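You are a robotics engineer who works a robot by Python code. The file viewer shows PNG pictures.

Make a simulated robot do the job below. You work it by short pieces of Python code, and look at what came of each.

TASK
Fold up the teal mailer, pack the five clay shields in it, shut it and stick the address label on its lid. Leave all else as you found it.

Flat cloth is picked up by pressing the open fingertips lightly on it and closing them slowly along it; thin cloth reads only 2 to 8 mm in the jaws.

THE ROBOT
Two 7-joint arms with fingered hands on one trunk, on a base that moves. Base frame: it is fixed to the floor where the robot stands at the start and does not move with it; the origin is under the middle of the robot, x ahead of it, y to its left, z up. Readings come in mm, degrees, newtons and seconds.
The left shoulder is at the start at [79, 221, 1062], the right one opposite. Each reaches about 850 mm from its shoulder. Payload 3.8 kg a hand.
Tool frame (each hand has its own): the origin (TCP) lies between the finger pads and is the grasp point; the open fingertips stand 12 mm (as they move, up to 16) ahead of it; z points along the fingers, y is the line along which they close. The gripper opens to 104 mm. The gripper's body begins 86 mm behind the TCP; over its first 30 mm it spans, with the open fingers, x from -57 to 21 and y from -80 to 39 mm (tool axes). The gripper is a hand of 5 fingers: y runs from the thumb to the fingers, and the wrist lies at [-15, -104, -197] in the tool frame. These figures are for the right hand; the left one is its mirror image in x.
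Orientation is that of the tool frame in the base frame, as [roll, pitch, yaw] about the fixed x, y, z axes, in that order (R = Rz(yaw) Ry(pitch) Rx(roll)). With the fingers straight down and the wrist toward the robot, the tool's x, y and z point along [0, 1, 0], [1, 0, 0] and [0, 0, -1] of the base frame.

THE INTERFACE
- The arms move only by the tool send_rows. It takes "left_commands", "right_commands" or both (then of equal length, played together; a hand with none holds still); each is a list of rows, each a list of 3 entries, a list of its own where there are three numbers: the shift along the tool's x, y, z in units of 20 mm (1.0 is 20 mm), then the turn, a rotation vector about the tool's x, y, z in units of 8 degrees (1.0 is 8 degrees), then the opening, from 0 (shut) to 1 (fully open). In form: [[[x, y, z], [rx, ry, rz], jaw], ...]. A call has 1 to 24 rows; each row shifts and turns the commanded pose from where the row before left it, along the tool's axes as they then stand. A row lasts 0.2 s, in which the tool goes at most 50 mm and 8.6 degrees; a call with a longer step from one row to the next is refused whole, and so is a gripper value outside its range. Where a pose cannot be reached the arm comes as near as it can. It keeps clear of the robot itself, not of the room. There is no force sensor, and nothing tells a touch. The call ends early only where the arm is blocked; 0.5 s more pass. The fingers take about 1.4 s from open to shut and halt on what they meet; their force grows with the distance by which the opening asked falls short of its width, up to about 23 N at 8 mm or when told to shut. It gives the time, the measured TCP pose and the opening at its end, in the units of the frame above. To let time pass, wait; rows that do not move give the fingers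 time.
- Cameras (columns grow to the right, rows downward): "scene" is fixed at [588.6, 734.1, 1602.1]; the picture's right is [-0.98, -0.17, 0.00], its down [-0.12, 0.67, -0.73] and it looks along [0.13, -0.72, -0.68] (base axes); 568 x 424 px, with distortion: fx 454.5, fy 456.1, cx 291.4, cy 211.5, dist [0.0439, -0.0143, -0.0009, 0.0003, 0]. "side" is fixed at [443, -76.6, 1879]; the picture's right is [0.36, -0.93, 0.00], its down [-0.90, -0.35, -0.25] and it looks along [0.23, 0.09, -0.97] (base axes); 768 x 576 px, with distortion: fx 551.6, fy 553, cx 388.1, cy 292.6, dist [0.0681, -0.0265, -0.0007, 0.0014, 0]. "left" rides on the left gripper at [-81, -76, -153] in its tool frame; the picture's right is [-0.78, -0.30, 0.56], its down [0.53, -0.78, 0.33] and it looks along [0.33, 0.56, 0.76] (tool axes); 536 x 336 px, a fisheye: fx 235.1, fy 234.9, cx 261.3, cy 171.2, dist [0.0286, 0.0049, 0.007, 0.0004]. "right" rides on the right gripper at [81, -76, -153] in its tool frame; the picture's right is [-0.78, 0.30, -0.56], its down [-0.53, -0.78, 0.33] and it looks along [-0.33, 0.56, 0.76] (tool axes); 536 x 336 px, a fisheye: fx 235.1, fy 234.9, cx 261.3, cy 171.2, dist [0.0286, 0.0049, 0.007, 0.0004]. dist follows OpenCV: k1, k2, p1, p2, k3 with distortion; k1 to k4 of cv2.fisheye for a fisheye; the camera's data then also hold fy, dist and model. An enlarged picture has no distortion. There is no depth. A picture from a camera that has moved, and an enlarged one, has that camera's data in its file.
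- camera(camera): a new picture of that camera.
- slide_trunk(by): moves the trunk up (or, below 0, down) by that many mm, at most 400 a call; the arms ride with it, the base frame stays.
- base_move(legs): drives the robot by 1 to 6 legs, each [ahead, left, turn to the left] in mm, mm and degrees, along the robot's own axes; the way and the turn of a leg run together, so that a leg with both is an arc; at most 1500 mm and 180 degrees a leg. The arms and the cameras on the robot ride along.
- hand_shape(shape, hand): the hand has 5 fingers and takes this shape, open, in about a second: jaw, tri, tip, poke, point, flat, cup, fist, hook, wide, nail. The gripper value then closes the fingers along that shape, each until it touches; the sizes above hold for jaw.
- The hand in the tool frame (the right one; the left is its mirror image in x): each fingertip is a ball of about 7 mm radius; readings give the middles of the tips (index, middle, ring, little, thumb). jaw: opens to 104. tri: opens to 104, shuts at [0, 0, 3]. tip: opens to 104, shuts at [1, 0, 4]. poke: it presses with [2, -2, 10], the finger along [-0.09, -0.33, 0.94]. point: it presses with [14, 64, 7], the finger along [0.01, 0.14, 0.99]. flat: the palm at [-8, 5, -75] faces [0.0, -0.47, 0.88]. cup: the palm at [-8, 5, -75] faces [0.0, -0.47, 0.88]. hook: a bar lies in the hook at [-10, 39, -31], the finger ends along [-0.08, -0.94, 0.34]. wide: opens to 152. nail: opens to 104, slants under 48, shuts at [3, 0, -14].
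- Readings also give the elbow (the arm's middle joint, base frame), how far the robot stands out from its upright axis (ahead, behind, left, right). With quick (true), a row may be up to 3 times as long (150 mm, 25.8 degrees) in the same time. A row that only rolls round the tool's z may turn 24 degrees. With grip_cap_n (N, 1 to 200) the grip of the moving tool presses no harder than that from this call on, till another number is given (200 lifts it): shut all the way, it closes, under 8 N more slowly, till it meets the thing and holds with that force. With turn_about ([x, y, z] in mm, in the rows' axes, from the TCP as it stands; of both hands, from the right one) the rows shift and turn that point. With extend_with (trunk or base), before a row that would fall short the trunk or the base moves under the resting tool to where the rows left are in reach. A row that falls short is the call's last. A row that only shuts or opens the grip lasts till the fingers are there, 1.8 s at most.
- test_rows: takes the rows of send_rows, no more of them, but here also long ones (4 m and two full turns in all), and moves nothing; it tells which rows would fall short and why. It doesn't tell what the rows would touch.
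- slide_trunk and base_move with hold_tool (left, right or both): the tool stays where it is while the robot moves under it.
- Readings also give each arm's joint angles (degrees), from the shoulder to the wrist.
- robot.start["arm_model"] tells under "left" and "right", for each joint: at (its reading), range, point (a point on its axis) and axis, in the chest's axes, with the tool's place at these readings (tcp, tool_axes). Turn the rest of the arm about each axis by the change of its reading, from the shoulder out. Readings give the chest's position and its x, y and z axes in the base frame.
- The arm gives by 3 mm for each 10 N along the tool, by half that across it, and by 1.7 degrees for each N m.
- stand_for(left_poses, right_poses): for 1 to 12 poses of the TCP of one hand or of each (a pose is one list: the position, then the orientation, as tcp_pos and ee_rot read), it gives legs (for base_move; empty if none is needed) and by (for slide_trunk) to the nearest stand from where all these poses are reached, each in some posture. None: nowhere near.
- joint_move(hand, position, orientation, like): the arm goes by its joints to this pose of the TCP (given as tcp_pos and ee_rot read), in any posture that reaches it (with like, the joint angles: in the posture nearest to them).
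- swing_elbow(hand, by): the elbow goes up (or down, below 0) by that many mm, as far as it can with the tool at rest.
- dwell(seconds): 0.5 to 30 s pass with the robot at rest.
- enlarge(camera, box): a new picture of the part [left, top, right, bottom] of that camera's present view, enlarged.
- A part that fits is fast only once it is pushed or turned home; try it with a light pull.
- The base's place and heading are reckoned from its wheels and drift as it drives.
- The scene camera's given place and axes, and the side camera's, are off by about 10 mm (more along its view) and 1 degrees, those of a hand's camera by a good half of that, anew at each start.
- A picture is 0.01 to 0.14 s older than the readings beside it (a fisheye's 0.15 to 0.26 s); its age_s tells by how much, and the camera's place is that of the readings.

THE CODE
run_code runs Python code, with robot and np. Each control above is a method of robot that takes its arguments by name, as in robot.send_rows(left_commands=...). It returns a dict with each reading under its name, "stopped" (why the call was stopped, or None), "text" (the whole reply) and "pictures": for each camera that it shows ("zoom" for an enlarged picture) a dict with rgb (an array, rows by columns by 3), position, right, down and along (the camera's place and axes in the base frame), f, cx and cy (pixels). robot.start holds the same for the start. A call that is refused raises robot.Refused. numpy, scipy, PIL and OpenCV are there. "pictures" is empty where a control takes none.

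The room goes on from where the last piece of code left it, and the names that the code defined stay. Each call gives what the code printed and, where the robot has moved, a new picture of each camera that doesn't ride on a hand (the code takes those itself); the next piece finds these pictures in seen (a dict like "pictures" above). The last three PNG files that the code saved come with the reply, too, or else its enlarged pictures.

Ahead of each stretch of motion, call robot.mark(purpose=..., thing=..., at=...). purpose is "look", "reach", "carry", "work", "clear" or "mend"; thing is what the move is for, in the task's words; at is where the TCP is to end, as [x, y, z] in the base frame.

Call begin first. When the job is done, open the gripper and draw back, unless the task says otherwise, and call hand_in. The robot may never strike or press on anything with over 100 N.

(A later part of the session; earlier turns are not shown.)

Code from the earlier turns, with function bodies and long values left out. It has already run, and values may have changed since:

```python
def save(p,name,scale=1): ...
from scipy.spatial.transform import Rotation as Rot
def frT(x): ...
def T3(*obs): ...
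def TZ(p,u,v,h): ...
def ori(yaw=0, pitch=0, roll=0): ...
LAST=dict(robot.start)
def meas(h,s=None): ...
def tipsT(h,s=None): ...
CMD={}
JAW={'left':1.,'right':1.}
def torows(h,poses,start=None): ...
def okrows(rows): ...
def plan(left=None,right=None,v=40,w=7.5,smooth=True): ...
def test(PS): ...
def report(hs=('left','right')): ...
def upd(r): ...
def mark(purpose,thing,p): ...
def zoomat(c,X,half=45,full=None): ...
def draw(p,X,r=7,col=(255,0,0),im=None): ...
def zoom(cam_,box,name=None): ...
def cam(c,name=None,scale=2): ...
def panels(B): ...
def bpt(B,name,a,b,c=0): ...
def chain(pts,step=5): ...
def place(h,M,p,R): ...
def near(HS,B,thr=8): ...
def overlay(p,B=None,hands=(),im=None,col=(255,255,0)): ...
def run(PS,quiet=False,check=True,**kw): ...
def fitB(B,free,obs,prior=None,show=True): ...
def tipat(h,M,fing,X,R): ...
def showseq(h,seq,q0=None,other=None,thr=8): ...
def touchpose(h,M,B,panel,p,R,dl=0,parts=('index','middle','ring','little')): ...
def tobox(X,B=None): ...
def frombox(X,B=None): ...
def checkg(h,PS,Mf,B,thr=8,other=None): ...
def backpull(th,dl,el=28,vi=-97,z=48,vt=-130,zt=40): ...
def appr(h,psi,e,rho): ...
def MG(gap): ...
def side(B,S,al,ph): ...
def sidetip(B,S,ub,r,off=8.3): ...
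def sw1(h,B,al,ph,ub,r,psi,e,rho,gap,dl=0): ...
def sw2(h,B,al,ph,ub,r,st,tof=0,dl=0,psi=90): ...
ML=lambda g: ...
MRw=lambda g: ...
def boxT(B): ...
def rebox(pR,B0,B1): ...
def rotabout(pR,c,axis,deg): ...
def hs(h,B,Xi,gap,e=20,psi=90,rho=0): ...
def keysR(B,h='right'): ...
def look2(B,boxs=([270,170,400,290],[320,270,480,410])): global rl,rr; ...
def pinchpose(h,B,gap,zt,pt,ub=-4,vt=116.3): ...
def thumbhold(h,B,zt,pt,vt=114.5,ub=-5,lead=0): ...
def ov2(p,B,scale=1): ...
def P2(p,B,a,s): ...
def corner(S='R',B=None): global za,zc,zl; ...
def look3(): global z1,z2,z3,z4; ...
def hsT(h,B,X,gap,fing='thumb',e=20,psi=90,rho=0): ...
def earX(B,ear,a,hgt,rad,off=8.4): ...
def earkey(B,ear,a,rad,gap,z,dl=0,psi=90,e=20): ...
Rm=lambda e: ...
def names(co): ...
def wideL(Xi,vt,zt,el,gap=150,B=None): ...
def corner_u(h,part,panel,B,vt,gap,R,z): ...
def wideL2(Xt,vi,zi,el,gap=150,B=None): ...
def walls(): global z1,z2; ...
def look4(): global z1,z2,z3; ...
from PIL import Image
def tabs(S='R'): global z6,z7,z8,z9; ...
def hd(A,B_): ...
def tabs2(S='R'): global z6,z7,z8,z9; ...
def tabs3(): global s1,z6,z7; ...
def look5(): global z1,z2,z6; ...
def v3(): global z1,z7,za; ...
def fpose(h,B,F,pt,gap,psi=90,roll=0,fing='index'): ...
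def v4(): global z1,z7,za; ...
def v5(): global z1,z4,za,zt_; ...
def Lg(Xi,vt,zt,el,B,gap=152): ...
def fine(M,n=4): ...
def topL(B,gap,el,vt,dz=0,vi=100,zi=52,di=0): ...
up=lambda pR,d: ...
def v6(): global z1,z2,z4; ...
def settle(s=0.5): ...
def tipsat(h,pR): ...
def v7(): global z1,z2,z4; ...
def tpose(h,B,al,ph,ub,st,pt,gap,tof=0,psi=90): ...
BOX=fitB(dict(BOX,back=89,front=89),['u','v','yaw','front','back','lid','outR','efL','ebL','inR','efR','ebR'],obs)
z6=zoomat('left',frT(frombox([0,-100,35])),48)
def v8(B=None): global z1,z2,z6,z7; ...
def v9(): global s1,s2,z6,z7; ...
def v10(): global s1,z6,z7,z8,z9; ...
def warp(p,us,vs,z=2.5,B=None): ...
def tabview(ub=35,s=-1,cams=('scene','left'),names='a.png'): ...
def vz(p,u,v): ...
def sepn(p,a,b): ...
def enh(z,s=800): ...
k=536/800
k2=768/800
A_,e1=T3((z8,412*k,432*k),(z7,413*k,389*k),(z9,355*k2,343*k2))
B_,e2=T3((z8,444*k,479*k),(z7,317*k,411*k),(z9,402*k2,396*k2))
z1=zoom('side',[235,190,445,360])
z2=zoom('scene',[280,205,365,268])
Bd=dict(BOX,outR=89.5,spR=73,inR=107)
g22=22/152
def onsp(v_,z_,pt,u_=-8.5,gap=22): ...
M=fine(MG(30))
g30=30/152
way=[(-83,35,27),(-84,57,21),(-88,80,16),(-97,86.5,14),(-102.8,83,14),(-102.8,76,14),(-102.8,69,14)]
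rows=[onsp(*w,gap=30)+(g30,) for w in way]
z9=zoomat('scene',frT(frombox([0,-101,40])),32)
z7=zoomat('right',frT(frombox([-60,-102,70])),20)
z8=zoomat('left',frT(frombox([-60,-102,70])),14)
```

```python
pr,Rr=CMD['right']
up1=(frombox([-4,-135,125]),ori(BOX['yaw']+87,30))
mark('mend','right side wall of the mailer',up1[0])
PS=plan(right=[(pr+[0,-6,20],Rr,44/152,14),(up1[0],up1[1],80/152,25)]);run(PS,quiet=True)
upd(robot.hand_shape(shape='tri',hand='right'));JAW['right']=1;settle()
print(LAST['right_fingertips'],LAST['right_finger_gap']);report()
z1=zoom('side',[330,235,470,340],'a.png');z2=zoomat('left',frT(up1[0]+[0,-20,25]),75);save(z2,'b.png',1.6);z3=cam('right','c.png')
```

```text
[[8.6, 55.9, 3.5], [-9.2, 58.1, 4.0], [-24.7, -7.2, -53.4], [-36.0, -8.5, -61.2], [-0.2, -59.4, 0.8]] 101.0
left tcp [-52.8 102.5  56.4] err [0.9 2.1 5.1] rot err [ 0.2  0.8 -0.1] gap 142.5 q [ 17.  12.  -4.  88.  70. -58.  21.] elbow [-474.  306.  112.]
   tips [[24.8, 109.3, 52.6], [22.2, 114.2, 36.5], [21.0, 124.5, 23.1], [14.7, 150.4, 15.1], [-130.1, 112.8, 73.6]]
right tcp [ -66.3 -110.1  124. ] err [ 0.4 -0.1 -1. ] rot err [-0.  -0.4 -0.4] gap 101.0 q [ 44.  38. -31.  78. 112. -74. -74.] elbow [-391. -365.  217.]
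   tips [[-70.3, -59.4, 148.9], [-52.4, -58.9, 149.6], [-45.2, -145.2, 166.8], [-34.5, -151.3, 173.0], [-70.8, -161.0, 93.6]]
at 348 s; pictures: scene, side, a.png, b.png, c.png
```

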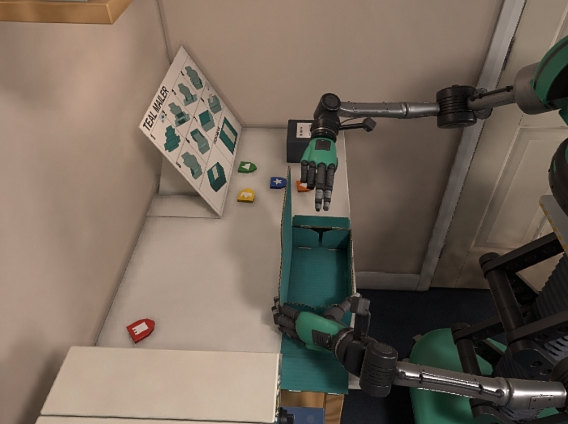

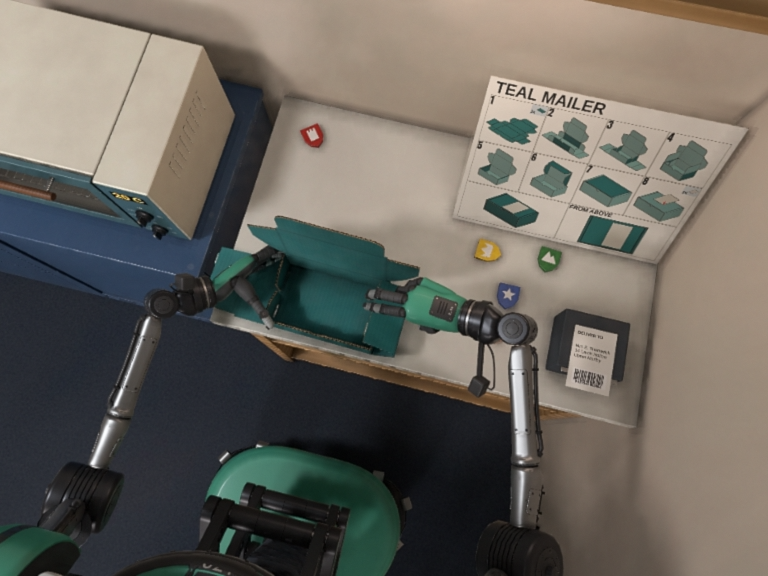

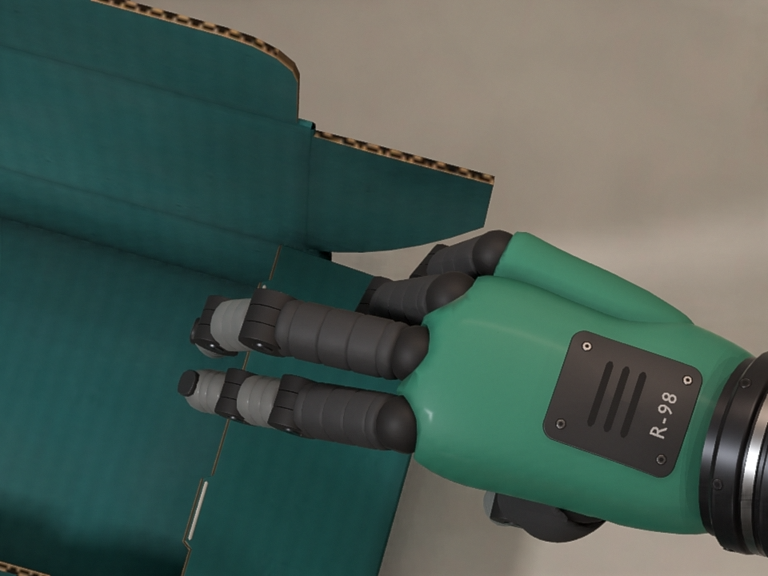

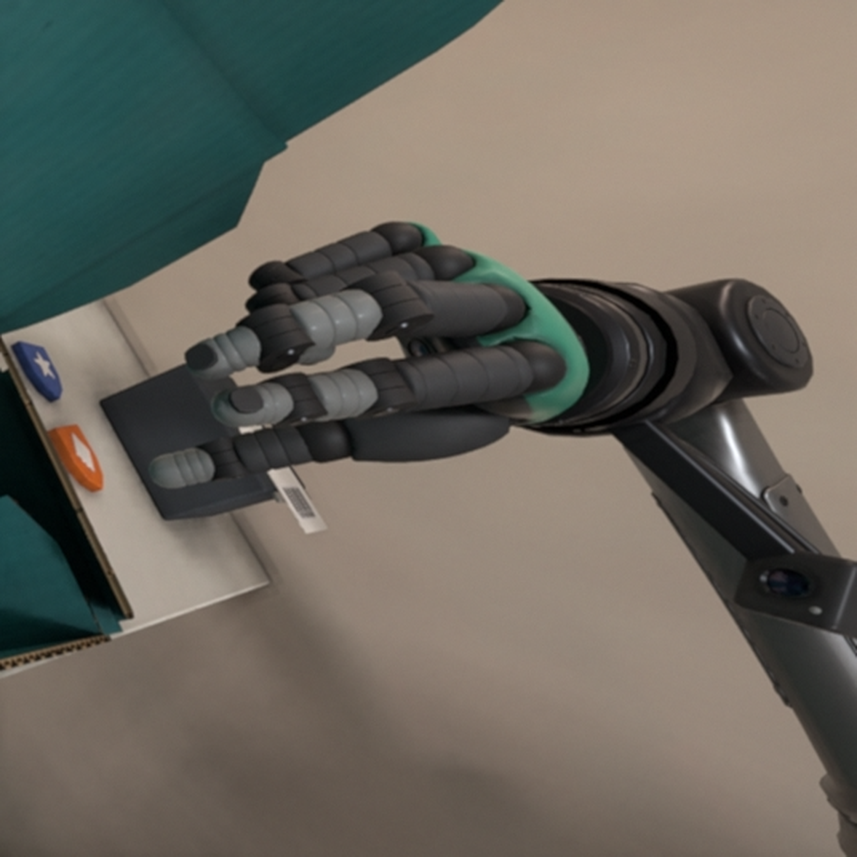

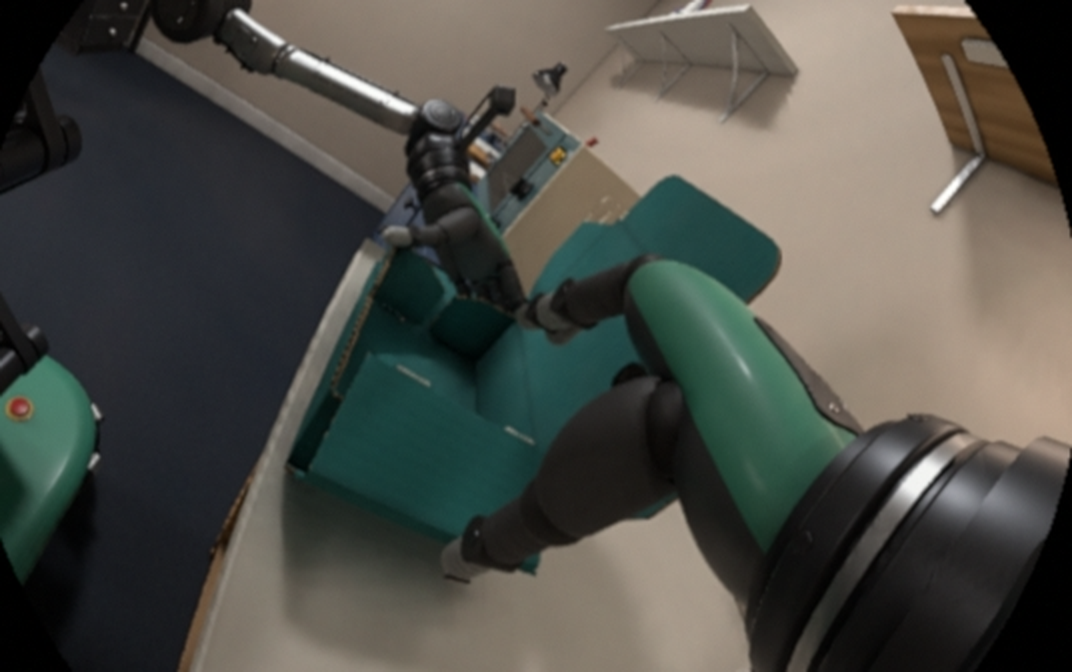

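```python
RING=chain([(-30,24,-85,10),(-27,21,-31.6,9.3),(-25.5,-4.6,-37,8.3),(-24.7,-7.2,-53.4,7.3)],4)
LITT=chain([(-47,12,-88,10),(-41,12,-44,8.5),(-38,-7,-46,8),(-36,-8.5,-61.2,7)],4)
def MT(gap):
    M=dict(MG(min(gap,103.9)));a=M['index'].copy();a[:,0]+=np.linspace(0,2.6,len(a));b=M['middle'].copy();b[:,0]+=np.linspace(0,2,len(b))
    M.update(index=a,middle=b,ring=RING,little=LITT);return M
HRt=place('right',MT(101),*meas('right'))
sub={k:HRt[k] for k in('ring','little')}
za=zoomat('scene',frT(HRt['ring'][5,:3]),22);zb=zoomat('side',frT(HRt['ring'][5,:3]),26);zc=zoomat('left',frT(HRt['ring'][5,:3]),30)
def dots(z,pts):
    im=np.ascontiguousarray(z['rgb'].copy())
    for s_ in pts: draw(z,frT(s_[:3]),s_[3],(255,0,0),im)
    return im
pts=[HRt['ring'][i] for i in (0,4,8,-1)] if len(RING)>=13 else HRt['ring'];print(len(RING))
Image.fromarray(np.hstack([dots(za,pts),np.array(Image.fromarray(dots(zb,pts)).resize((561,421)))])).save('a.png');Image.fromarray(dots(zc,pts)).save('b.png')
z2=zoom('scene',[250,205,380,301]);z1=zoom('side',[235,190,445,360]);z4=zoom('scene',[260,280,370,361]);save(z2,'c.png',2)
```

```text
23
at 348 s; pictures: a.png, b.png, c.png
```

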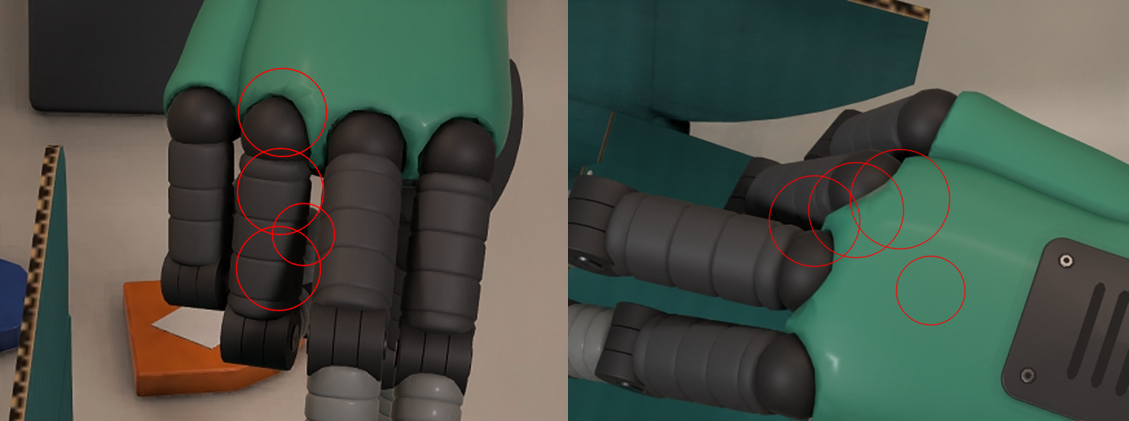

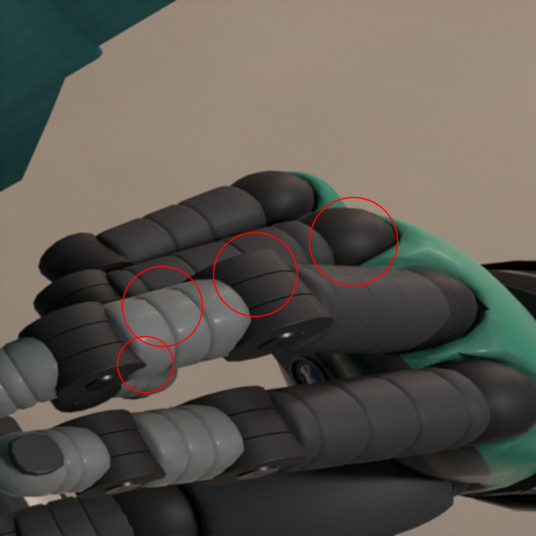

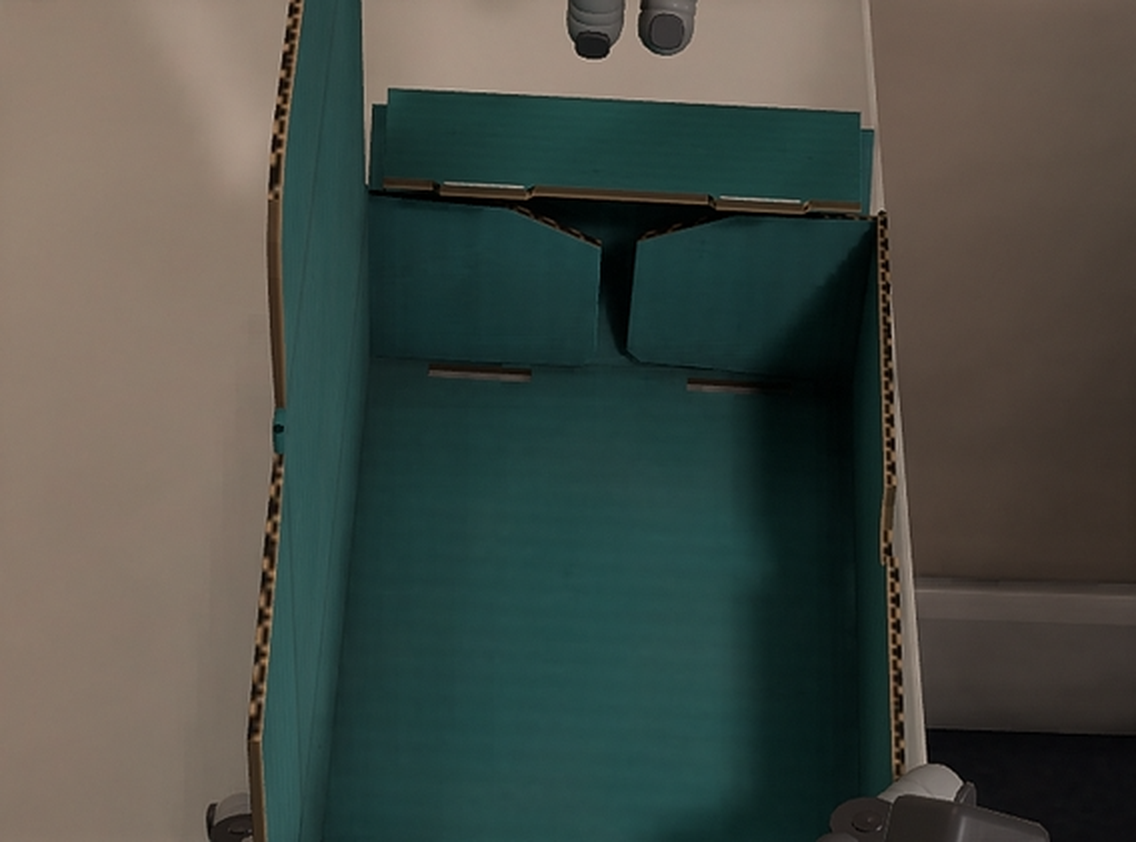

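```python
X,e=T3((za,259,335),(zb,(752-568)*768/561,190*768/561),(zc,72,302));pm,Rm_=meas('right');print((X-pm)@Rm_,e)
X,e=T3((za,275,127),(zb,(868-568)*768/561,178*768/561),(zc,357,240));print((X-pm)@Rm_,e)
obs=[(z2,'back',133.5,-106,368/2,190/2),(z2,'base',21,-104.5,532/2,369/2,1.2),(z2,'base',49,-104.5,429/2,365/2,1.2),(z2,'base',-21,-104.5,688/2,378/2,1.2),(z2,'outR',68,-176.5,373/2,105/2),(z2,'outR',-68,-176.5,874/2,130/2),(z2,'front',-133.2,-106,883/2,213/2),(z2,'inR',61,-247.5,385/2,185/2),(z2,'efR',-115.5,-168,638/2,238/2),(z2,'ebR',115.5,-168,600/2,241/2),(z2,'lid',263.5,97.5,279/2,430/2)]
save(z1,'a.png');save(z4,'b.png',2)
```

```text
[-31.9  28.9 -33.2] [2.1, 1.0, 1.6]
[-30.2  30.1 -82.4] [0.8, 1.7, 2.4]
at 348 s; pictures: a.png, b.png
```

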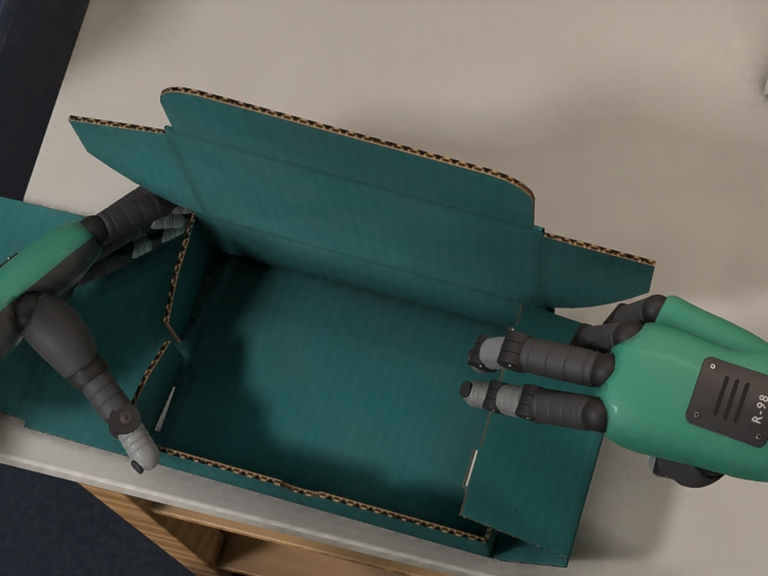

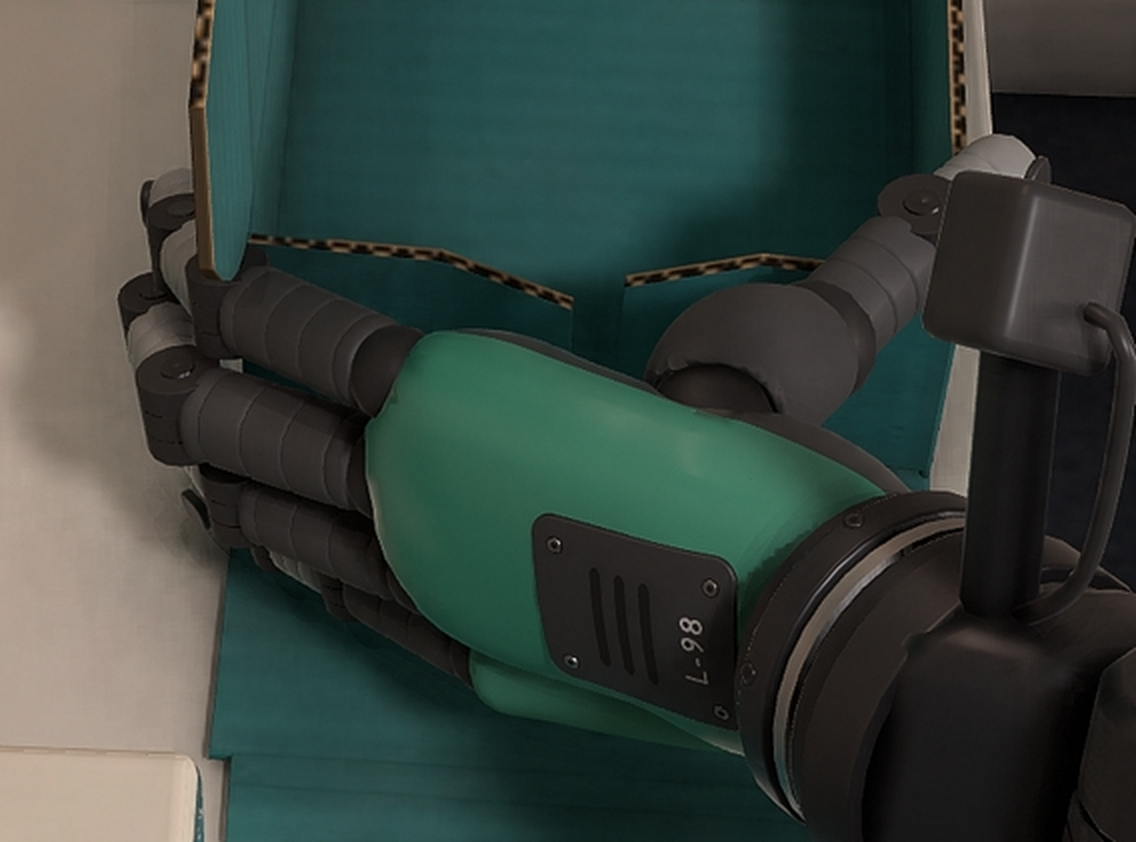

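```python
obs+=[(z1,'lid',263.5,97.5,166,130),(z1,'lid',263.5,-97.5,543,231),(z1,'back',133.5,-106,553,310),(z1,'back',133.5,106,195,215),(z1,'outR',-68,-176.5,567,566),(z1,'outL',-68,176.5,24,427),(z1,'base',-66.7,-108,493,557),(z1,'front',-133.2,-106,486,541),
(z4,'back',133.5,106,249/2,238/2),(z4,'outL',68,176.5,209/2,757/2),(z4,'efL',-129.5,142,765/2,259/2),(z4,'efL',-115.5,168,626/2,281/2),(z4,'ebL',129.5,142,442/2,253/2),(z4,'ebL',115.5,168,572/2,301/2),(z1,'inR',-61,-247.5,461,515)]
BOX=fitB(dict(BOX),['u','v','yaw','front','back','lid','outR','efL','ebL','inR','efR','ebR'],obs)
Q=Rot.from_euler('z',BOX['yaw'],degrees=True).as_matrix()
print(tobox(tipsT('left')).round(1))
RING=chain([(-30,28,-83,10),(-31,27.5,-33.2,9.3),(-27,-1.4,-35.7,8.3),(-24.7,-7.2,-53.4,7.3)],4)
LITT=chain([(-47,14,-87,10),(-46,18,-45,8.5),(-39,-4,-45,8),(-36,-8.5,-61.2,7)],4)
Bs=dict(BOX,front=89,back=89.7)
def tposeT(h,B,al,ph,ub,st,pt,gap,tof=0,psi=90,roll=0,fr=.38):
    S=h[0].upper();s=1 if h=='right' else -1;Bx=dict(B,**{'out'+S:al,'sp'+S:ph*fr,'in'+S:ph*(1-fr)});M=fine(MT(gap));R=ori(B['yaw']+s*psi,pt,roll)
    p,R=tipat(h,M,'thumb',bpt(Bx,'out'+S,ub,-s*(108+st),-9),R)
    p,R=touchpose(h,M,Bx,'out'+S,p,R,-tof,('thumb',))
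    return p,R,M,Bx,gap
def swT(h,B,al,ph,ub,st,pt,tof=0,dl=0,psi=90,roll=0,fr=.36):
    S=h[0].upper();lo,hi=0,100
    for it in range(12):
        g=(lo+hi)/2;k=tposeT(h,B,al,ph,ub,st,pt,g,tof,psi,roll,fr);HS=place(h,k[2],k[0],k[1]);T_,poly=panels(k[3])['in'+S]
        A=np.vstack([HS['index'][-12:],HS['middle'][-12:]]);Y=(A[:,:3]-T_[:3,3])@T_[:3,:3];d=(-Y[:,2]-1.25-A[:,3]).min()
        if d>dl: hi=g
        else: lo=g
    r=abs(Y[-1,1])-182.5
    return k+(r,)
HL=place('left',MG(142),*meas('left'))
K=[swT('right',Bs,50,111,-8,60,43,5,6,86),swT('right',Bs,62,111,-8,55,37,0,4,87),swT('right',Bs,76,111,-8,53,29,0,2,88),swT('right',Bs,88,116,-8,53,20,0,0,89),swT('right',Bs,88.5,135,-8,50,12),swT('right',Bs,88.5,152,-8,45,10),swT('right',Bs,89,166,-8,42,10),swT('right',Bs,89.5,177,-8,40,12)]
for k in K:
    print('gap',round(k[4],1),'r',round(k[5],1),'tcp',tobox(k[0]).round(1)[0],end=' ')
    showseq('right',[k],q0=[40,22,-14,65,96,-85,-83],other=HL,thr=9)
```

```text
{'u': -58.9, 'v': 25.2, 'yaw': -1.9, 'front': 88.7, 'back': 90.6, 'lid': -1.7, 'outR': 51.6, 'efL': 96.6, 'ebL': 93.1, 'inR': 64.9, 'efR': 87.3, 'ebR': 87.0} res [-0.1 -1.1  0.   0.2  0.2 -0.3 -0.4  0.  -0.1  0.  -0.1  0.2 -0.3  0.2 -0.6  0.  -0.1 -0.   0.7 -0.   0.3  0.8 -0.  -0.5  0.   0.1  0.7  0.8 -1.3 -1.5 -0.4  0.4  0.4  0.2  0.3  0.1  0.7  0.3 -0.3
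  0.1 -0.1  0.7  0.3  0.2 -0.1 -0.1 -0.3  0.2  0.5 -0.1  0.1  0.3]
[[ 80.9  86.7  52.6]
 [ 78.2  91.6  36.5]
 [ 76.6 101.9  23.1]
 [ 69.4 127.5  15.1]
 [-74.   85.2  73.6]]
gap 69.9 r 65.6 tcp [  -5.9 -127.5   69. ] [ -69. -102.   69.] [ 34.  24. -13.  65. 107. -83. -88.] e 0 d 554 oth 176 {'thumb/spR': 5.0, 'thumb/outR': 5.0, 'index/inR': 6.3, 'middle/inR': 6.4, 'thumb/inR': 8.6}
gap 55.2 r 56.0 tcp [  -6.6 -114.4   69. ] [-69. -89.  69.] [ 36.  25. -18.  69. 104. -80. -83.] e 0 d 545 oth 165 {'thumb/outR': 0.0, 'thumb/spR': 3.4, 'middle/inR': 4.2, 'index/inR': 4.4, 'thumb/inR': 8.3}
gap 44.5 r 44.3 tcp [  -7.1 -103.9   67.3] [-69. -78.  67.] [ 39.  28. -26.  73. 100. -77. -78.] e 0 d 535 oth 155 {'thumb/outR': 0.0, 'middle/inR': 2.3, 'index/inR': 2.5, 'thumb/spR': 6.9}
gap 32.5 r 32.5 tcp [ -7.6 -96.5  64.5] [-70. -71.  64.] [ 45.  31. -35.  75.  97. -74. -71.] e 0 d 527 oth 147 {'thumb/outR': 0.0, 'middle/inR': 0.3, 'index/inR': 0.5, 'thumb/efR': 1.6, 'thumb/ebR': 7.7, 'thumb/spR': 8.5}
gap 26.7 r 31.3 tcp [ -8.  -97.5  57.9] [-70. -72.  58.] [ 50.  33. -43.  76.  94. -74. -67.] e 0 d 524 oth 143 {'thumb/outR': 0.0, 'middle/inR': 0.3, 'index/inR': 0.3, 'thumb/efR': 1.0, 'thumb/ebR': 7.0}
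gap 20.5 r 30.5 tcp [  -8.  -100.2   51.7] [-70. -75.  52.] [ 50.  33. -44.  76.  93. -73. -66.] e 0 d 525 oth 145 {'thumb/outR': 0.0, 'middle/inR': 0.3, 'index/inR': 0.3, 'thumb/efR': 0.8, 'ring/inR': 4.4, 'ring/spR': 4.4, 'thumb/ebR': 6.9, 'ring/outR': 7.9}
gap 14.2 r 29.0 tcp [  -8.  -102.9   48.3] [-70. -77.  48.] [ 50.  33. -44.  76.  93. -73. -67.] e 0 d 526 oth 148 {'thumb/outR': 0.0, 'middle/inR': 0.3, 'index/inR': 0.3, 'thumb/efR': 0.4, 'ring/spR': 1.6, 'ring/inR': 1.6, 'ring/outR': 4.5, 'thumb/ebR': 6.6}
gap 9.2 r 27.9 tcp [  -8.  -105.2   46.4] [-70. -80.  46.] [ 49.  33. -42.  75.  94. -74. -69.] e 0 d 528 oth 153 {'thumb/outR': 0.0, 'thumb/efR': 0.0, 'index/inR': 0.3, 'middle/inR': 0.3, 'ring/spR': 0.4, 'ring/inR': 0.4, 'ring/outR': 2.7, 'thumb/ebR': 6.4, 'index/efR': 6.6, 'thumb/inR': 7.0, 'index/outR': 7.1, 'middle/outR': 7.1, 'middle/ebR': 7.8, 'middle/efR': 8.3}
at 348 s; pictures: none, as the robot has not moved
```

```python
K=[swT('right',Bs,51.5,107,-8,60,43,5,6,86),swT('right',Bs,63,108,-8,55,37,0,4,87,-2),swT('right',Bs,76,110,-8,53,29,0,2,88,-4),swT('right',Bs,88,116,-8,52,20,0,0,89,-7),swT('right',Bs,88.5,135,-8,48,12,roll=-10),swT('right',Bs,88.5,152,-8,43,10,roll=-10),swT('right',Bs,89,166,-8,39,10,roll=-10),swT('right',Bs,89.5,177,-8,37.5,12,roll=-10)]
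for k in K:
    print('gap',round(k[4],1),'r',round(k[5],1),'tcp',tobox(k[0]).round(1)[0],end=' ')
    showseq('right',[k],q0=[40,22,-14,65,96,-85,-83],other=HL,thr=5)
s0=K[0]
kr=[(s0[0]-s0[1][:,2]*24+[0,0,6],s0[1],76/104,20),(s0[0],s0[1],s0[4]/104,14)]
PS=plan(right=kr);checkg('right',PS,lambda j:MT(104*j),dict(BOX),other=HL);test(PS)
```

```text
gap 77.8 r 72.4 tcp [  -5.7 -124.2   72.4] [-69. -99.  72.] [ 34.  23. -13.  66. 106. -83. -87.] e 0 d 552 oth 171 {'thumb/spR': 5.0, 'thumb/outR': 5.0}
gap 59.9 r 60.4 tcp [  -7.4 -111.7   70.9] [-70. -86.  71.] [ 35.  26. -18.  71. 103. -79. -84.] e 0 d 540 oth 161 {'thumb/outR': 0.0, 'thumb/spR': 2.8, 'index/inR': 4.3, 'middle/inR': 4.8}
gap 46.6 r 46.2 tcp [  -8.3 -102.9   67.7] [-71. -77.  68.] [ 37.  29. -24.  76.  99. -75. -80.] e 0 d 525 oth 153 {'thumb/outR': -0.0, 'index/inR': 2.2, 'middle/inR': 3.2}
gap 35.0 r 34.3 tcp [ -9.  -95.2  63.8] [-71. -70.  64.] [ 40.  32. -32.  82.  94. -71. -75.] e 0 d 508 oth 144 {'thumb/outR': -0.0, 'index/inR': 0.3, 'thumb/efR': 1.5, 'middle/inR': 2.0}
gap 29.7 r 33.5 tcp [ -9.3 -96.   56.1] [-71. -70.  56.] [ 43.  35. -38.  86.  88. -68. -70.] e 0 d 495 oth 137 {'thumb/outR': 0.0, 'index/inR': 0.2, 'thumb/efR': 0.9, 'middle/inR': 2.4}
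gap 22.2 r 31.6 tcp [ -9.1 -99.3  49.7] [-71. -74.  50.] [ 43.  35. -40.  86.  86. -68. -69.] e 0 d 495 oth 140 {'thumb/outR': 0.0, 'index/inR': 0.2, 'thumb/efR': 0.8, 'middle/inR': 1.7}
gap 15.3 r 30.6 tcp [  -9.  -102.3   45.3] [-71. -77.  45.] [ 43.  35. -39.  85.  86. -68. -70.] e 0 d 497 oth 144 {'thumb/outR': 0.0, 'index/inR': 0.3, 'thumb/efR': 0.3, 'middle/inR': 1.0, 'ring/spR': 2.9, 'ring/inR': 2.9}
gap 9.4 r 28.9 tcp [  -9.  -105.    43.8] [-71. -79.  44.] [ 41.  35. -37.  84.  88. -68. -72.] e 0 d 500 oth 149 {'thumb/efR': -0.0, 'thumb/outR': 0.0, 'index/inR': 0.3, 'middle/inR': 0.5, 'ring/inR': 2.2, 'ring/spR': 2.2, 'ring/outR': 4.3}
right 5 rows {'thumb/spR': (5.2, 4), 'thumb/outR': (5.2, 4), 'other': (173.5, 4)}
right 5 rows: every row is in reach
right fingertips at the last pose, as now bent (base frame): [[635.0, 25.0, 907.0], [652.0, 26.0, 909.0], [670.0, -60.0, 907.0], [681.0, -66.0, 911.0], [645.0, -61.0, 830.0]]
at 348 s; pictures: scene, side
```

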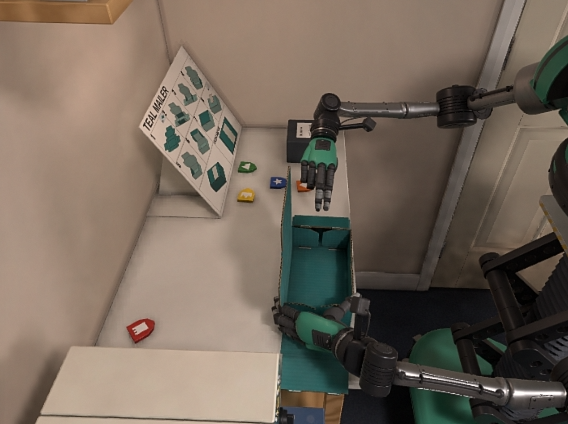

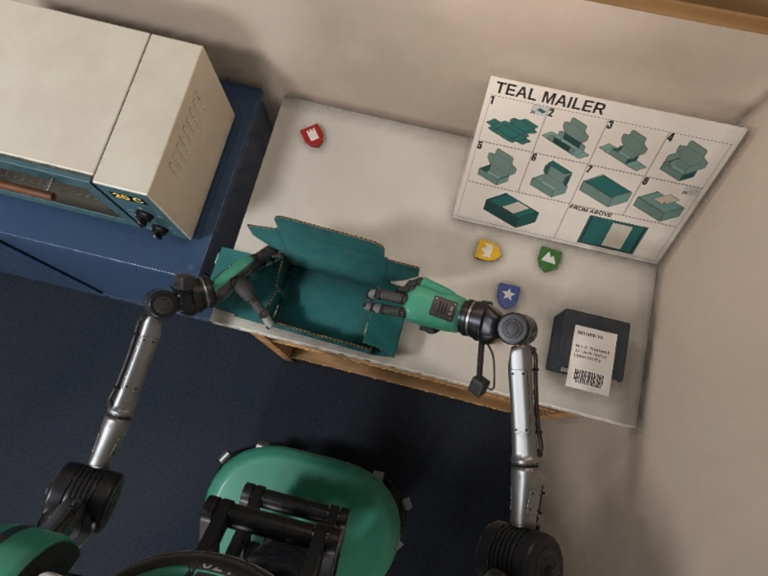

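```python
mark('work','right side wall of the mailer',K[4][0])
PS=plan(right=kr+[(k[0]+Q@[0,-0.5,0],k[1],k[4]/104,9) for k in K[1:5]],w=5);print(len(PS['right']))
run(PS);settle();print(tobox(tipsT('right')).round(1));print(LAST['right_fingertips'])
v8(K[4][3])
```

```text
13
right tcp [-70.7 -74.9  53.2] err [ 0.6 -4.  -2.9] rot err [-0.6 -0.2 -0.5] gap 45.1 q [ 45.  38. -43.  86.  90. -65. -69.] elbow [-384. -359.  211.]
   tips [[-76.8, -50.9, 53.5], [-61.3, -53.5, 56.3], [-57.8, -95.6, 117.6], [-47.5, -96.3, 125.0], [-70.6, -111.8, 42.6]]
[[ -15.3  -76.7   53.3]
 [   0.1  -78.9   56.1]
 [   4.8 -118.7  119.5]
 [  15.8 -120.4  127.2]
 [  -7.2 -137.3   42.6]]
[[6.9, 23.6, 3.2], [-8.8, 21.5, 2.8], [-25.0, -5.4, -65.3], [-37.2, -5.9, -71.1], [0.4, -38.2, 3.2]]
at 351 s; pictures: scene, side, a.png, b.png, c.png
```

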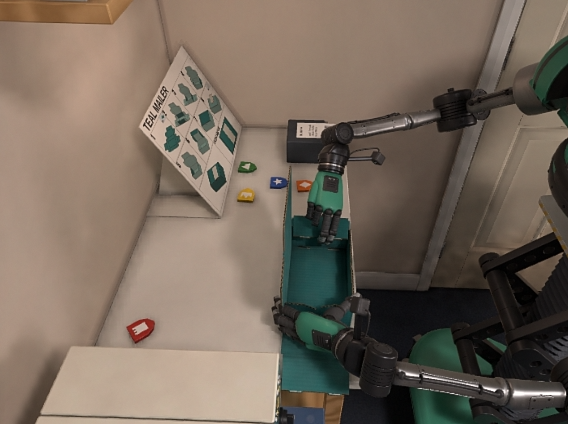

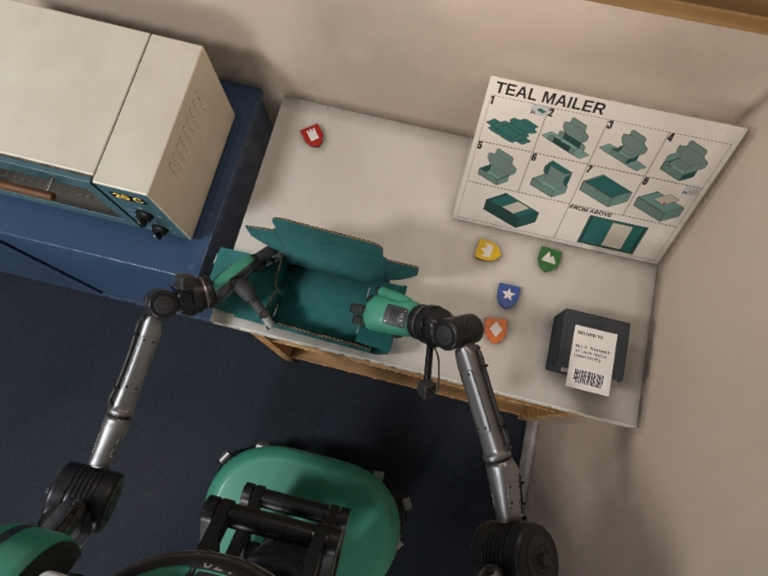

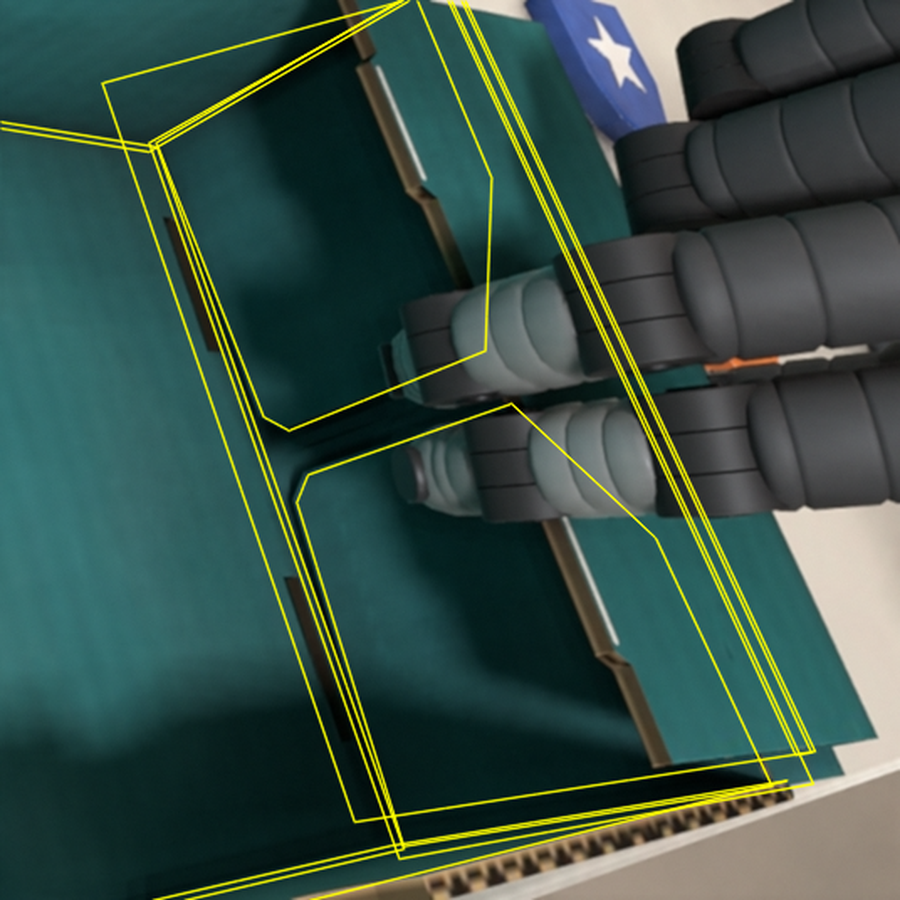

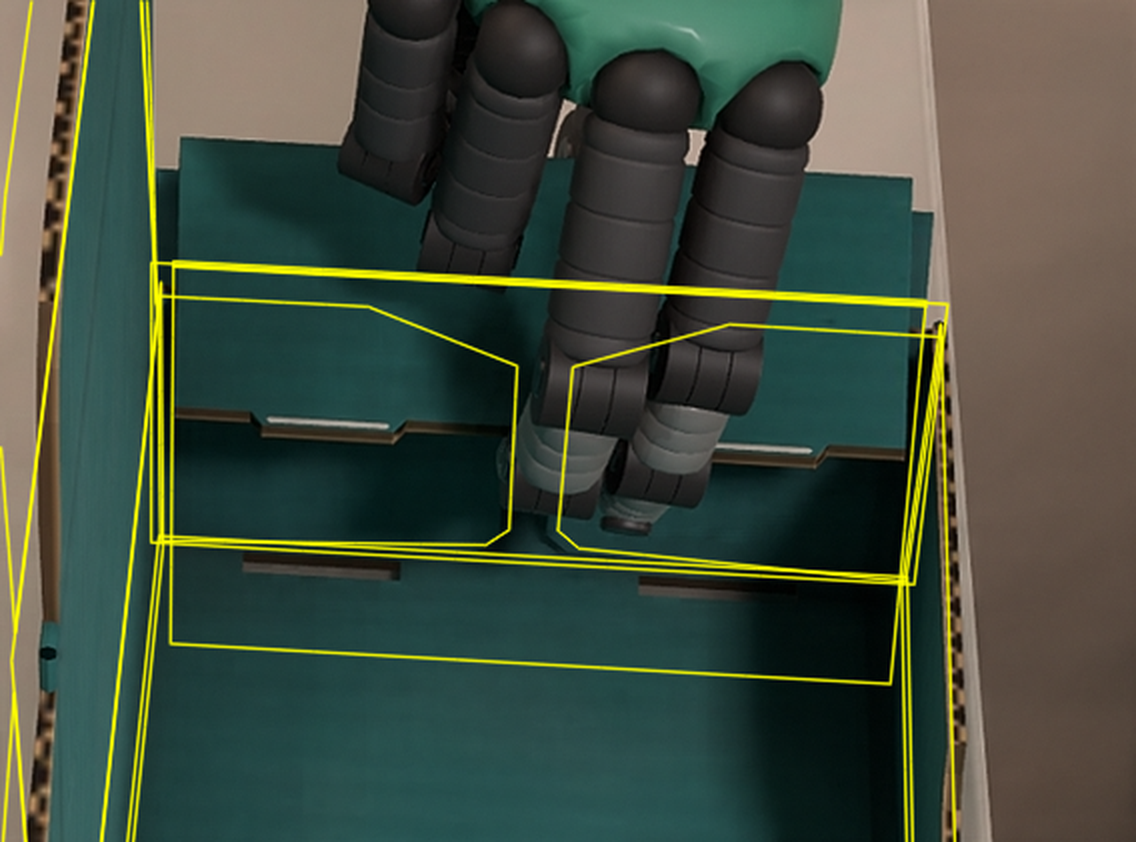

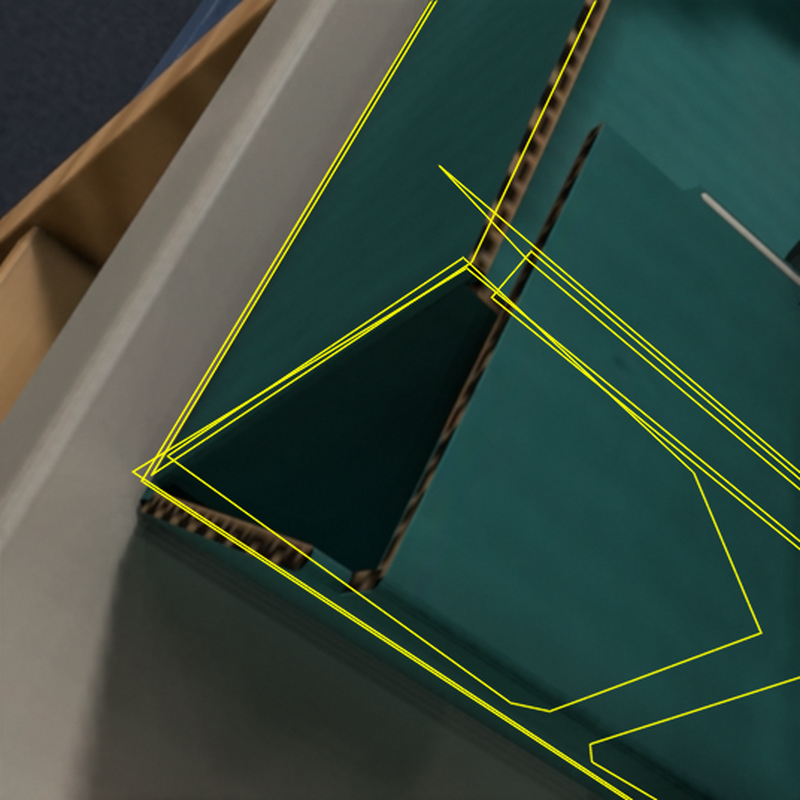

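```python
def curl(tip,mcp=(28,-83),L=(49.8,29,17),c=.7):
    d=np.array([tip[1]-mcp[0],tip[2]-mcp[1]]);best=None
    for th in np.radians(np.arange(60,130,.25)):
        a=L[0]+L[1]*np.cos(th)+L[2]*np.cos(th*(1+c));b=L[1]*np.sin(th)+L[2]*np.sin(th*(1+c));e=abs(np.hypot(a,b)-np.linalg.norm(d))
        if best is None or e<best[0]: best=(e,th,np.arctan2(b,a))
    m=np.arctan2(-d[0],d[1])-best[2];f=lambda a:np.array([-np.sin(a),np.cos(a)])
    P_=np.array(mcp)+L[0]*f(m);return P_,P_+L[1]*f(m+best[1])
print(curl([-24.7,-7.2,-53.4]),curl(LAST['right_fingertips'][2]))
def setring(h='right'):
    global RING,LITT
    t=LAST[h+'_fingertips'];P_,D_=curl(t[2]);RING=chain([(-30,28,-83,10),(-31,*P_,9.3),(-27,*D_,8.3),(-abs(t[2][0]),t[2][1],t[2][2],7.3)],4)
    P_,D_=curl(t[3],(14,-87),(42,22,16));LITT=chain([(-47,14,-87,10),(-45,*P_,8.5),(-39,*D_,8),(-abs(t[3][0]),t[3][1],t[3][2],7)],4)
setring()
Xt=tipsT('right')[4]+Q@[0,2,2]
def thumbat(X,pt,gap,roll=0,psi=88): return tipat('right',MT(gap),'thumb',X,ori(BOX['yaw']+psi,pt,roll))
K=[swT('right',Bs,63,108,-8,60,41,0,4,87,-3),swT('right',Bs,76,110,-8,57,31,0,1.5,88,-5),swT('right',Bs,88,118,-8,53,20,0,0,89,-8),swT('right',Bs,88.5,135,-8,49,14,roll=-10),swT('right',Bs,88.5,152,-8,43,14,roll=-10),swT('right',Bs,89,166,-8,38,16,roll=-10),swT('right',Bs,89.5,177,-8,35,20,roll=-10)]
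for k in K:
    print('gap',round(k[4],1),'r',round(k[5],1),'tcp',tobox(k[0]).round(1)[0],end=' ')
    showseq('right',[k],q0=[40,22,-14,65,96,-85,-83],other=HL,thr=5)
Bnow=dict(BOX,outR=62,spR=41,inR=67)
kr=[thumbat(Xt,14,76,-9)+(76/104,8),thumbat(Xt+[0,0,4],27,78,-6)+(78/104,),thumbat(Xt+Q@[0,-3,8],40,70,-3)+(70/104,),(K[0][0],K[0][1],K[0][4]/104,10)]
PS=plan(right=kr,w=6);checkg('right',PS,lambda j:MT(104*j),Bnow,other=HL)
for p,R,j in PS['right']:
    HS=place('right',MT(104*j),p,R);print(round(104*j),tobox(HS['index'][-1,:3]).round(0),tobox(HS['thumb'][-1,:3]).round(0),near(HS,Bnow,3))
```

```text
(array([ 26.2, -33.2]), array([ -2.6, -37.1])) (array([ 16.2, -34.6]), array([ -9.2, -48.7]))
gap 42.5 r 41.5 tcp [  -8.  -122.4   71.7] [-71. -97.  72.] [ 34.  25. -15.  69. 106. -82. -88.] e 0 d 546 oth 178 {'thumb/outR': 0.0, 'thumb/spR': 3.2, 'index/inR': 4.2}
gap 36.8 r 35.8 tcp [  -8.6 -108.7   70.1] [-71. -83.  70.] [ 36.  28. -22.  76. 100. -76. -82.] e 0 d 526 oth 162 {'thumb/outR': 0.0, 'index/inR': 1.8, 'middle/inR': 3.1}
gap 32.2 r 31.4 tcp [ -9.1 -96.6  64.3] [-71. -71.  64.] [ 40.  32. -31.  82.  93. -70. -75.] e 0 d 506 oth 146 {'thumb/outR': -0.0, 'index/inR': 0.2, 'thumb/efR': 1.6, 'middle/inR': 2.2}
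gap 27.9 r 30.5 tcp [ -9.4 -97.2  57.6] [-71. -72.  58.] [ 42.  34. -36.  85.  89. -68. -72.] e 0 d 497 oth 141 {'thumb/outR': -0.0, 'index/inR': 0.3, 'thumb/efR': 0.9, 'middle/inR': 2.4}
gap 21.4 r 28.9 tcp [  -9.3 -100.1   50.9] [-71. -75.  51.] [ 41.  34. -36.  84.  89. -68. -73.] e 0 d 500 oth 144 {'thumb/outR': 0.0, 'index/inR': 0.3, 'thumb/efR': 0.8, 'middle/inR': 1.7}
gap 15.4 r 28.4 tcp [  -9.2 -102.9   45.8] [-71. -77.  46.] [ 39.  33. -34.  83.  90. -69. -76.] e 0 d 504 oth 148 {'thumb/outR': 0.0, 'index/inR': 0.3, 'thumb/efR': 0.3, 'middle/inR': 1.1}
gap 10.1 r 27.8 tcp [  -9.2 -105.5   43. ] [-72. -80.  43.] [ 37.  32. -30.  81.  93. -70. -81.] e 0 d 512 oth 155 {'thumb/efR': -0.0, 'thumb/outR': -0.0, 'index/inR': 0.2, 'middle/inR': 0.4, 'ring/inR': 3.4, 'ring/spR': 3.4}
right 11 rows {'thumb/spR': (-10.8, 3), 'thumb/inR': (-10.4, 3), 'thumb/outR': (-9.8, 3), 'thumb/efR': (3.6, 0), 'index/inR': (3.9, 10), 'middle/inR': (4.8, 10), 'thumb/ebR': (7.8, 0), 'other': (126.0, 3)}
38 [[-17. -68.  56.]] [[  -8. -120.   48.]] {'thumb/inR': -8.8, 'thumb/spR': -6.0, 'thumb/outR': -3.8}
52 [[-17. -60.  59.]] [[  -7. -125.   47.]] {'thumb/inR': -8.9, 'thumb/spR': -6.4, 'thumb/outR': -4.8}
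66 [[-16. -52.  61.]] [[  -7. -131.   45.]] {'thumb/inR': -9.9, 'thumb/spR': -8.4, 'thumb/outR': -7.6}
76 [[-16. -46.  65.]] [[  -7. -135.   44.]] {'thumb/spR': -10.8, 'thumb/inR': -10.4, 'thumb/outR': -9.8}
77 [[-17. -48.  76.]] [[  -7. -135.   46.]] {'thumb/spR': -10.2, 'thumb/outR': -9.6, 'thumb/inR': -8.7}
78 [[-17. -51.  87.]] [[  -7. -135.   48.]] {'thumb/outR': -9.7, 'thumb/spR': -8.5, 'thumb/inR': -7.2}
75 [[-17. -58.  96.]] [[  -7. -135.   51.]] {'thumb/spR': -8.8, 'thumb/outR': -8.8, 'thumb/inR': -5.2}
72 [[-16. -67. 104.]] [[  -7. -137.   53.]] {'thumb/outR': -7.0, 'thumb/spR': -5.4, 'thumb/inR': -2.4}
62 [[-16. -79. 103.]] [[  -7. -139.   54.]] {'thumb/outR': -6.0, 'thumb/spR': -4.4, 'thumb/inR': 0.5}
49 [[-16. -92.  93.]] [[  -8. -141.   53.]] {'thumb/outR': -3.3, 'thumb/spR': -0.5}
42 [[-16. -98.  87.]] [[  -8. -143.   51.]] {'thumb/outR': -1.0, 'thumb/spR': 2.5}
at 351 s; pictures: none, as the robot has not moved
```

```python
k8=536/900;k7=536/800
Bnow=fitB(dict(BOX,outR=66,spR=41,inR=67),['outR','spR','inR'],[(z2,'outR',68,-176.5,157/2,171/2),(z2,'outR',-68,-176.5,933/2,214/2),(z2,'inR',64,-182.5,182/2,141/2),(z2,'inR',-64,-182.5,912/2,182/2),(z2,'inR',61,-247.5,175/2,415/2),(z2,'inR',-61,-247.5,904/2,454/2),(z6,'inR',-61,-247.5,660*k8,766*k8),(z6,'inR',-64,-182.5,873*k8,738*k8),(z6,'outR',-68,-176.5,843*k8,775*k8),(z7,'inR',-61,-247.5,598*k7,127*k7),(z7,'inR',-64,-182.5,372*k7,584*k7),(z7,'outR',-68,-176.5,305*k7,560*k7)])
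print(tobox(bpt(Bnow,'inR',0,-247.5)),tobox(bpt(Bnow,'inR',0,-182.5)),tobox(bpt(Bnow,'outR',0,-176.5)))
print(near(place('right',MT(62),*meas('right')),Bnow))
```

```text
{'outR': 61.9, 'spR': 18.5, 'inR': 100.7} res [ 1.2 -0.2  1.1 -0.8  0.9  0.3  1.2 -0.3  0.4 -0.1  0.4 -0.1  0.  -1.2 -0.  -0.5  0.3 -0.9 -1.6 -0.5 -0.9 -1.6 -1.3 -0.8]
[[  0.  -76.3  66. ]] [[   0.  -141.3   67.3]] [[   0.  -140.3   61.4]]
{'thumb/spR': -7.3, 'thumb/inR': -7.2, 'thumb/outR': -6.5, 'middle/inR': 7.6, 'index/inR': 7.6}
at 351 s; pictures: none, as the robot has not moved
```

```python
Xt=tipsT('right')[4]+Q@[0,-3,2]
kr=[thumbat(Xt,15,76,-9)+(76/104,8),thumbat(Xt+Q@[0,-1,4],28,78,-6)+(78/104,),thumbat(Xt+Q@[0,-4,8],41,70,-3)+(70/104,),(K[0][0]+[0,0,2],K[0][1],(K[0][4]+4)/104,10)]
PS=plan(right=kr,w=6)
PS['right']=[(CMD['right'][0]+Q@[0,-1,0],CMD['right'][1],70/104)]+[(p,R,max(j,70/104) if i<4 else j) for i,(p,R,j) in enumerate(PS['right'])]
mark('mend','right side wall of the mailer',kr[-1][0])
run(PS);settle();print(tobox(tipsT('right')).round(1));print(LAST['right_fingertips'])
v8(K[0][3])
```

```text
right tcp [-71.7 -94.7  73.9] err [-0.9  2.1  0.2] rot err [ 0.1 -0.2 -0.2] gap 48.7 q [ 37.  32. -27.  70. 118. -75. -91.] elbow [-404. -344.  182.]
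   tips [[-77.9, -68.5, 90.8], [-61.8, -70.3, 91.3], [-53.0, -140.7, 113.2], [-42.3, -144.2, 117.6], [-72.5, -118.9, 48.4]]
[[ -15.9  -94.2   90.7]
 [   0.3  -95.5   91.2]
 [  11.8 -163.9  111. ]
 [  22.2 -168.7  117.5]
 [  -8.6 -142.4   50. ]]
[[7.5, 30.7, 3.7], [-8.7, 30.1, 3.8], [-25.1, -8.4, -54.9], [-36.1, -7.7, -62.1], [-0.2, -32.4, 3.4]]
at 355 s; pictures: scene, side, a.png, b.png, c.png
```

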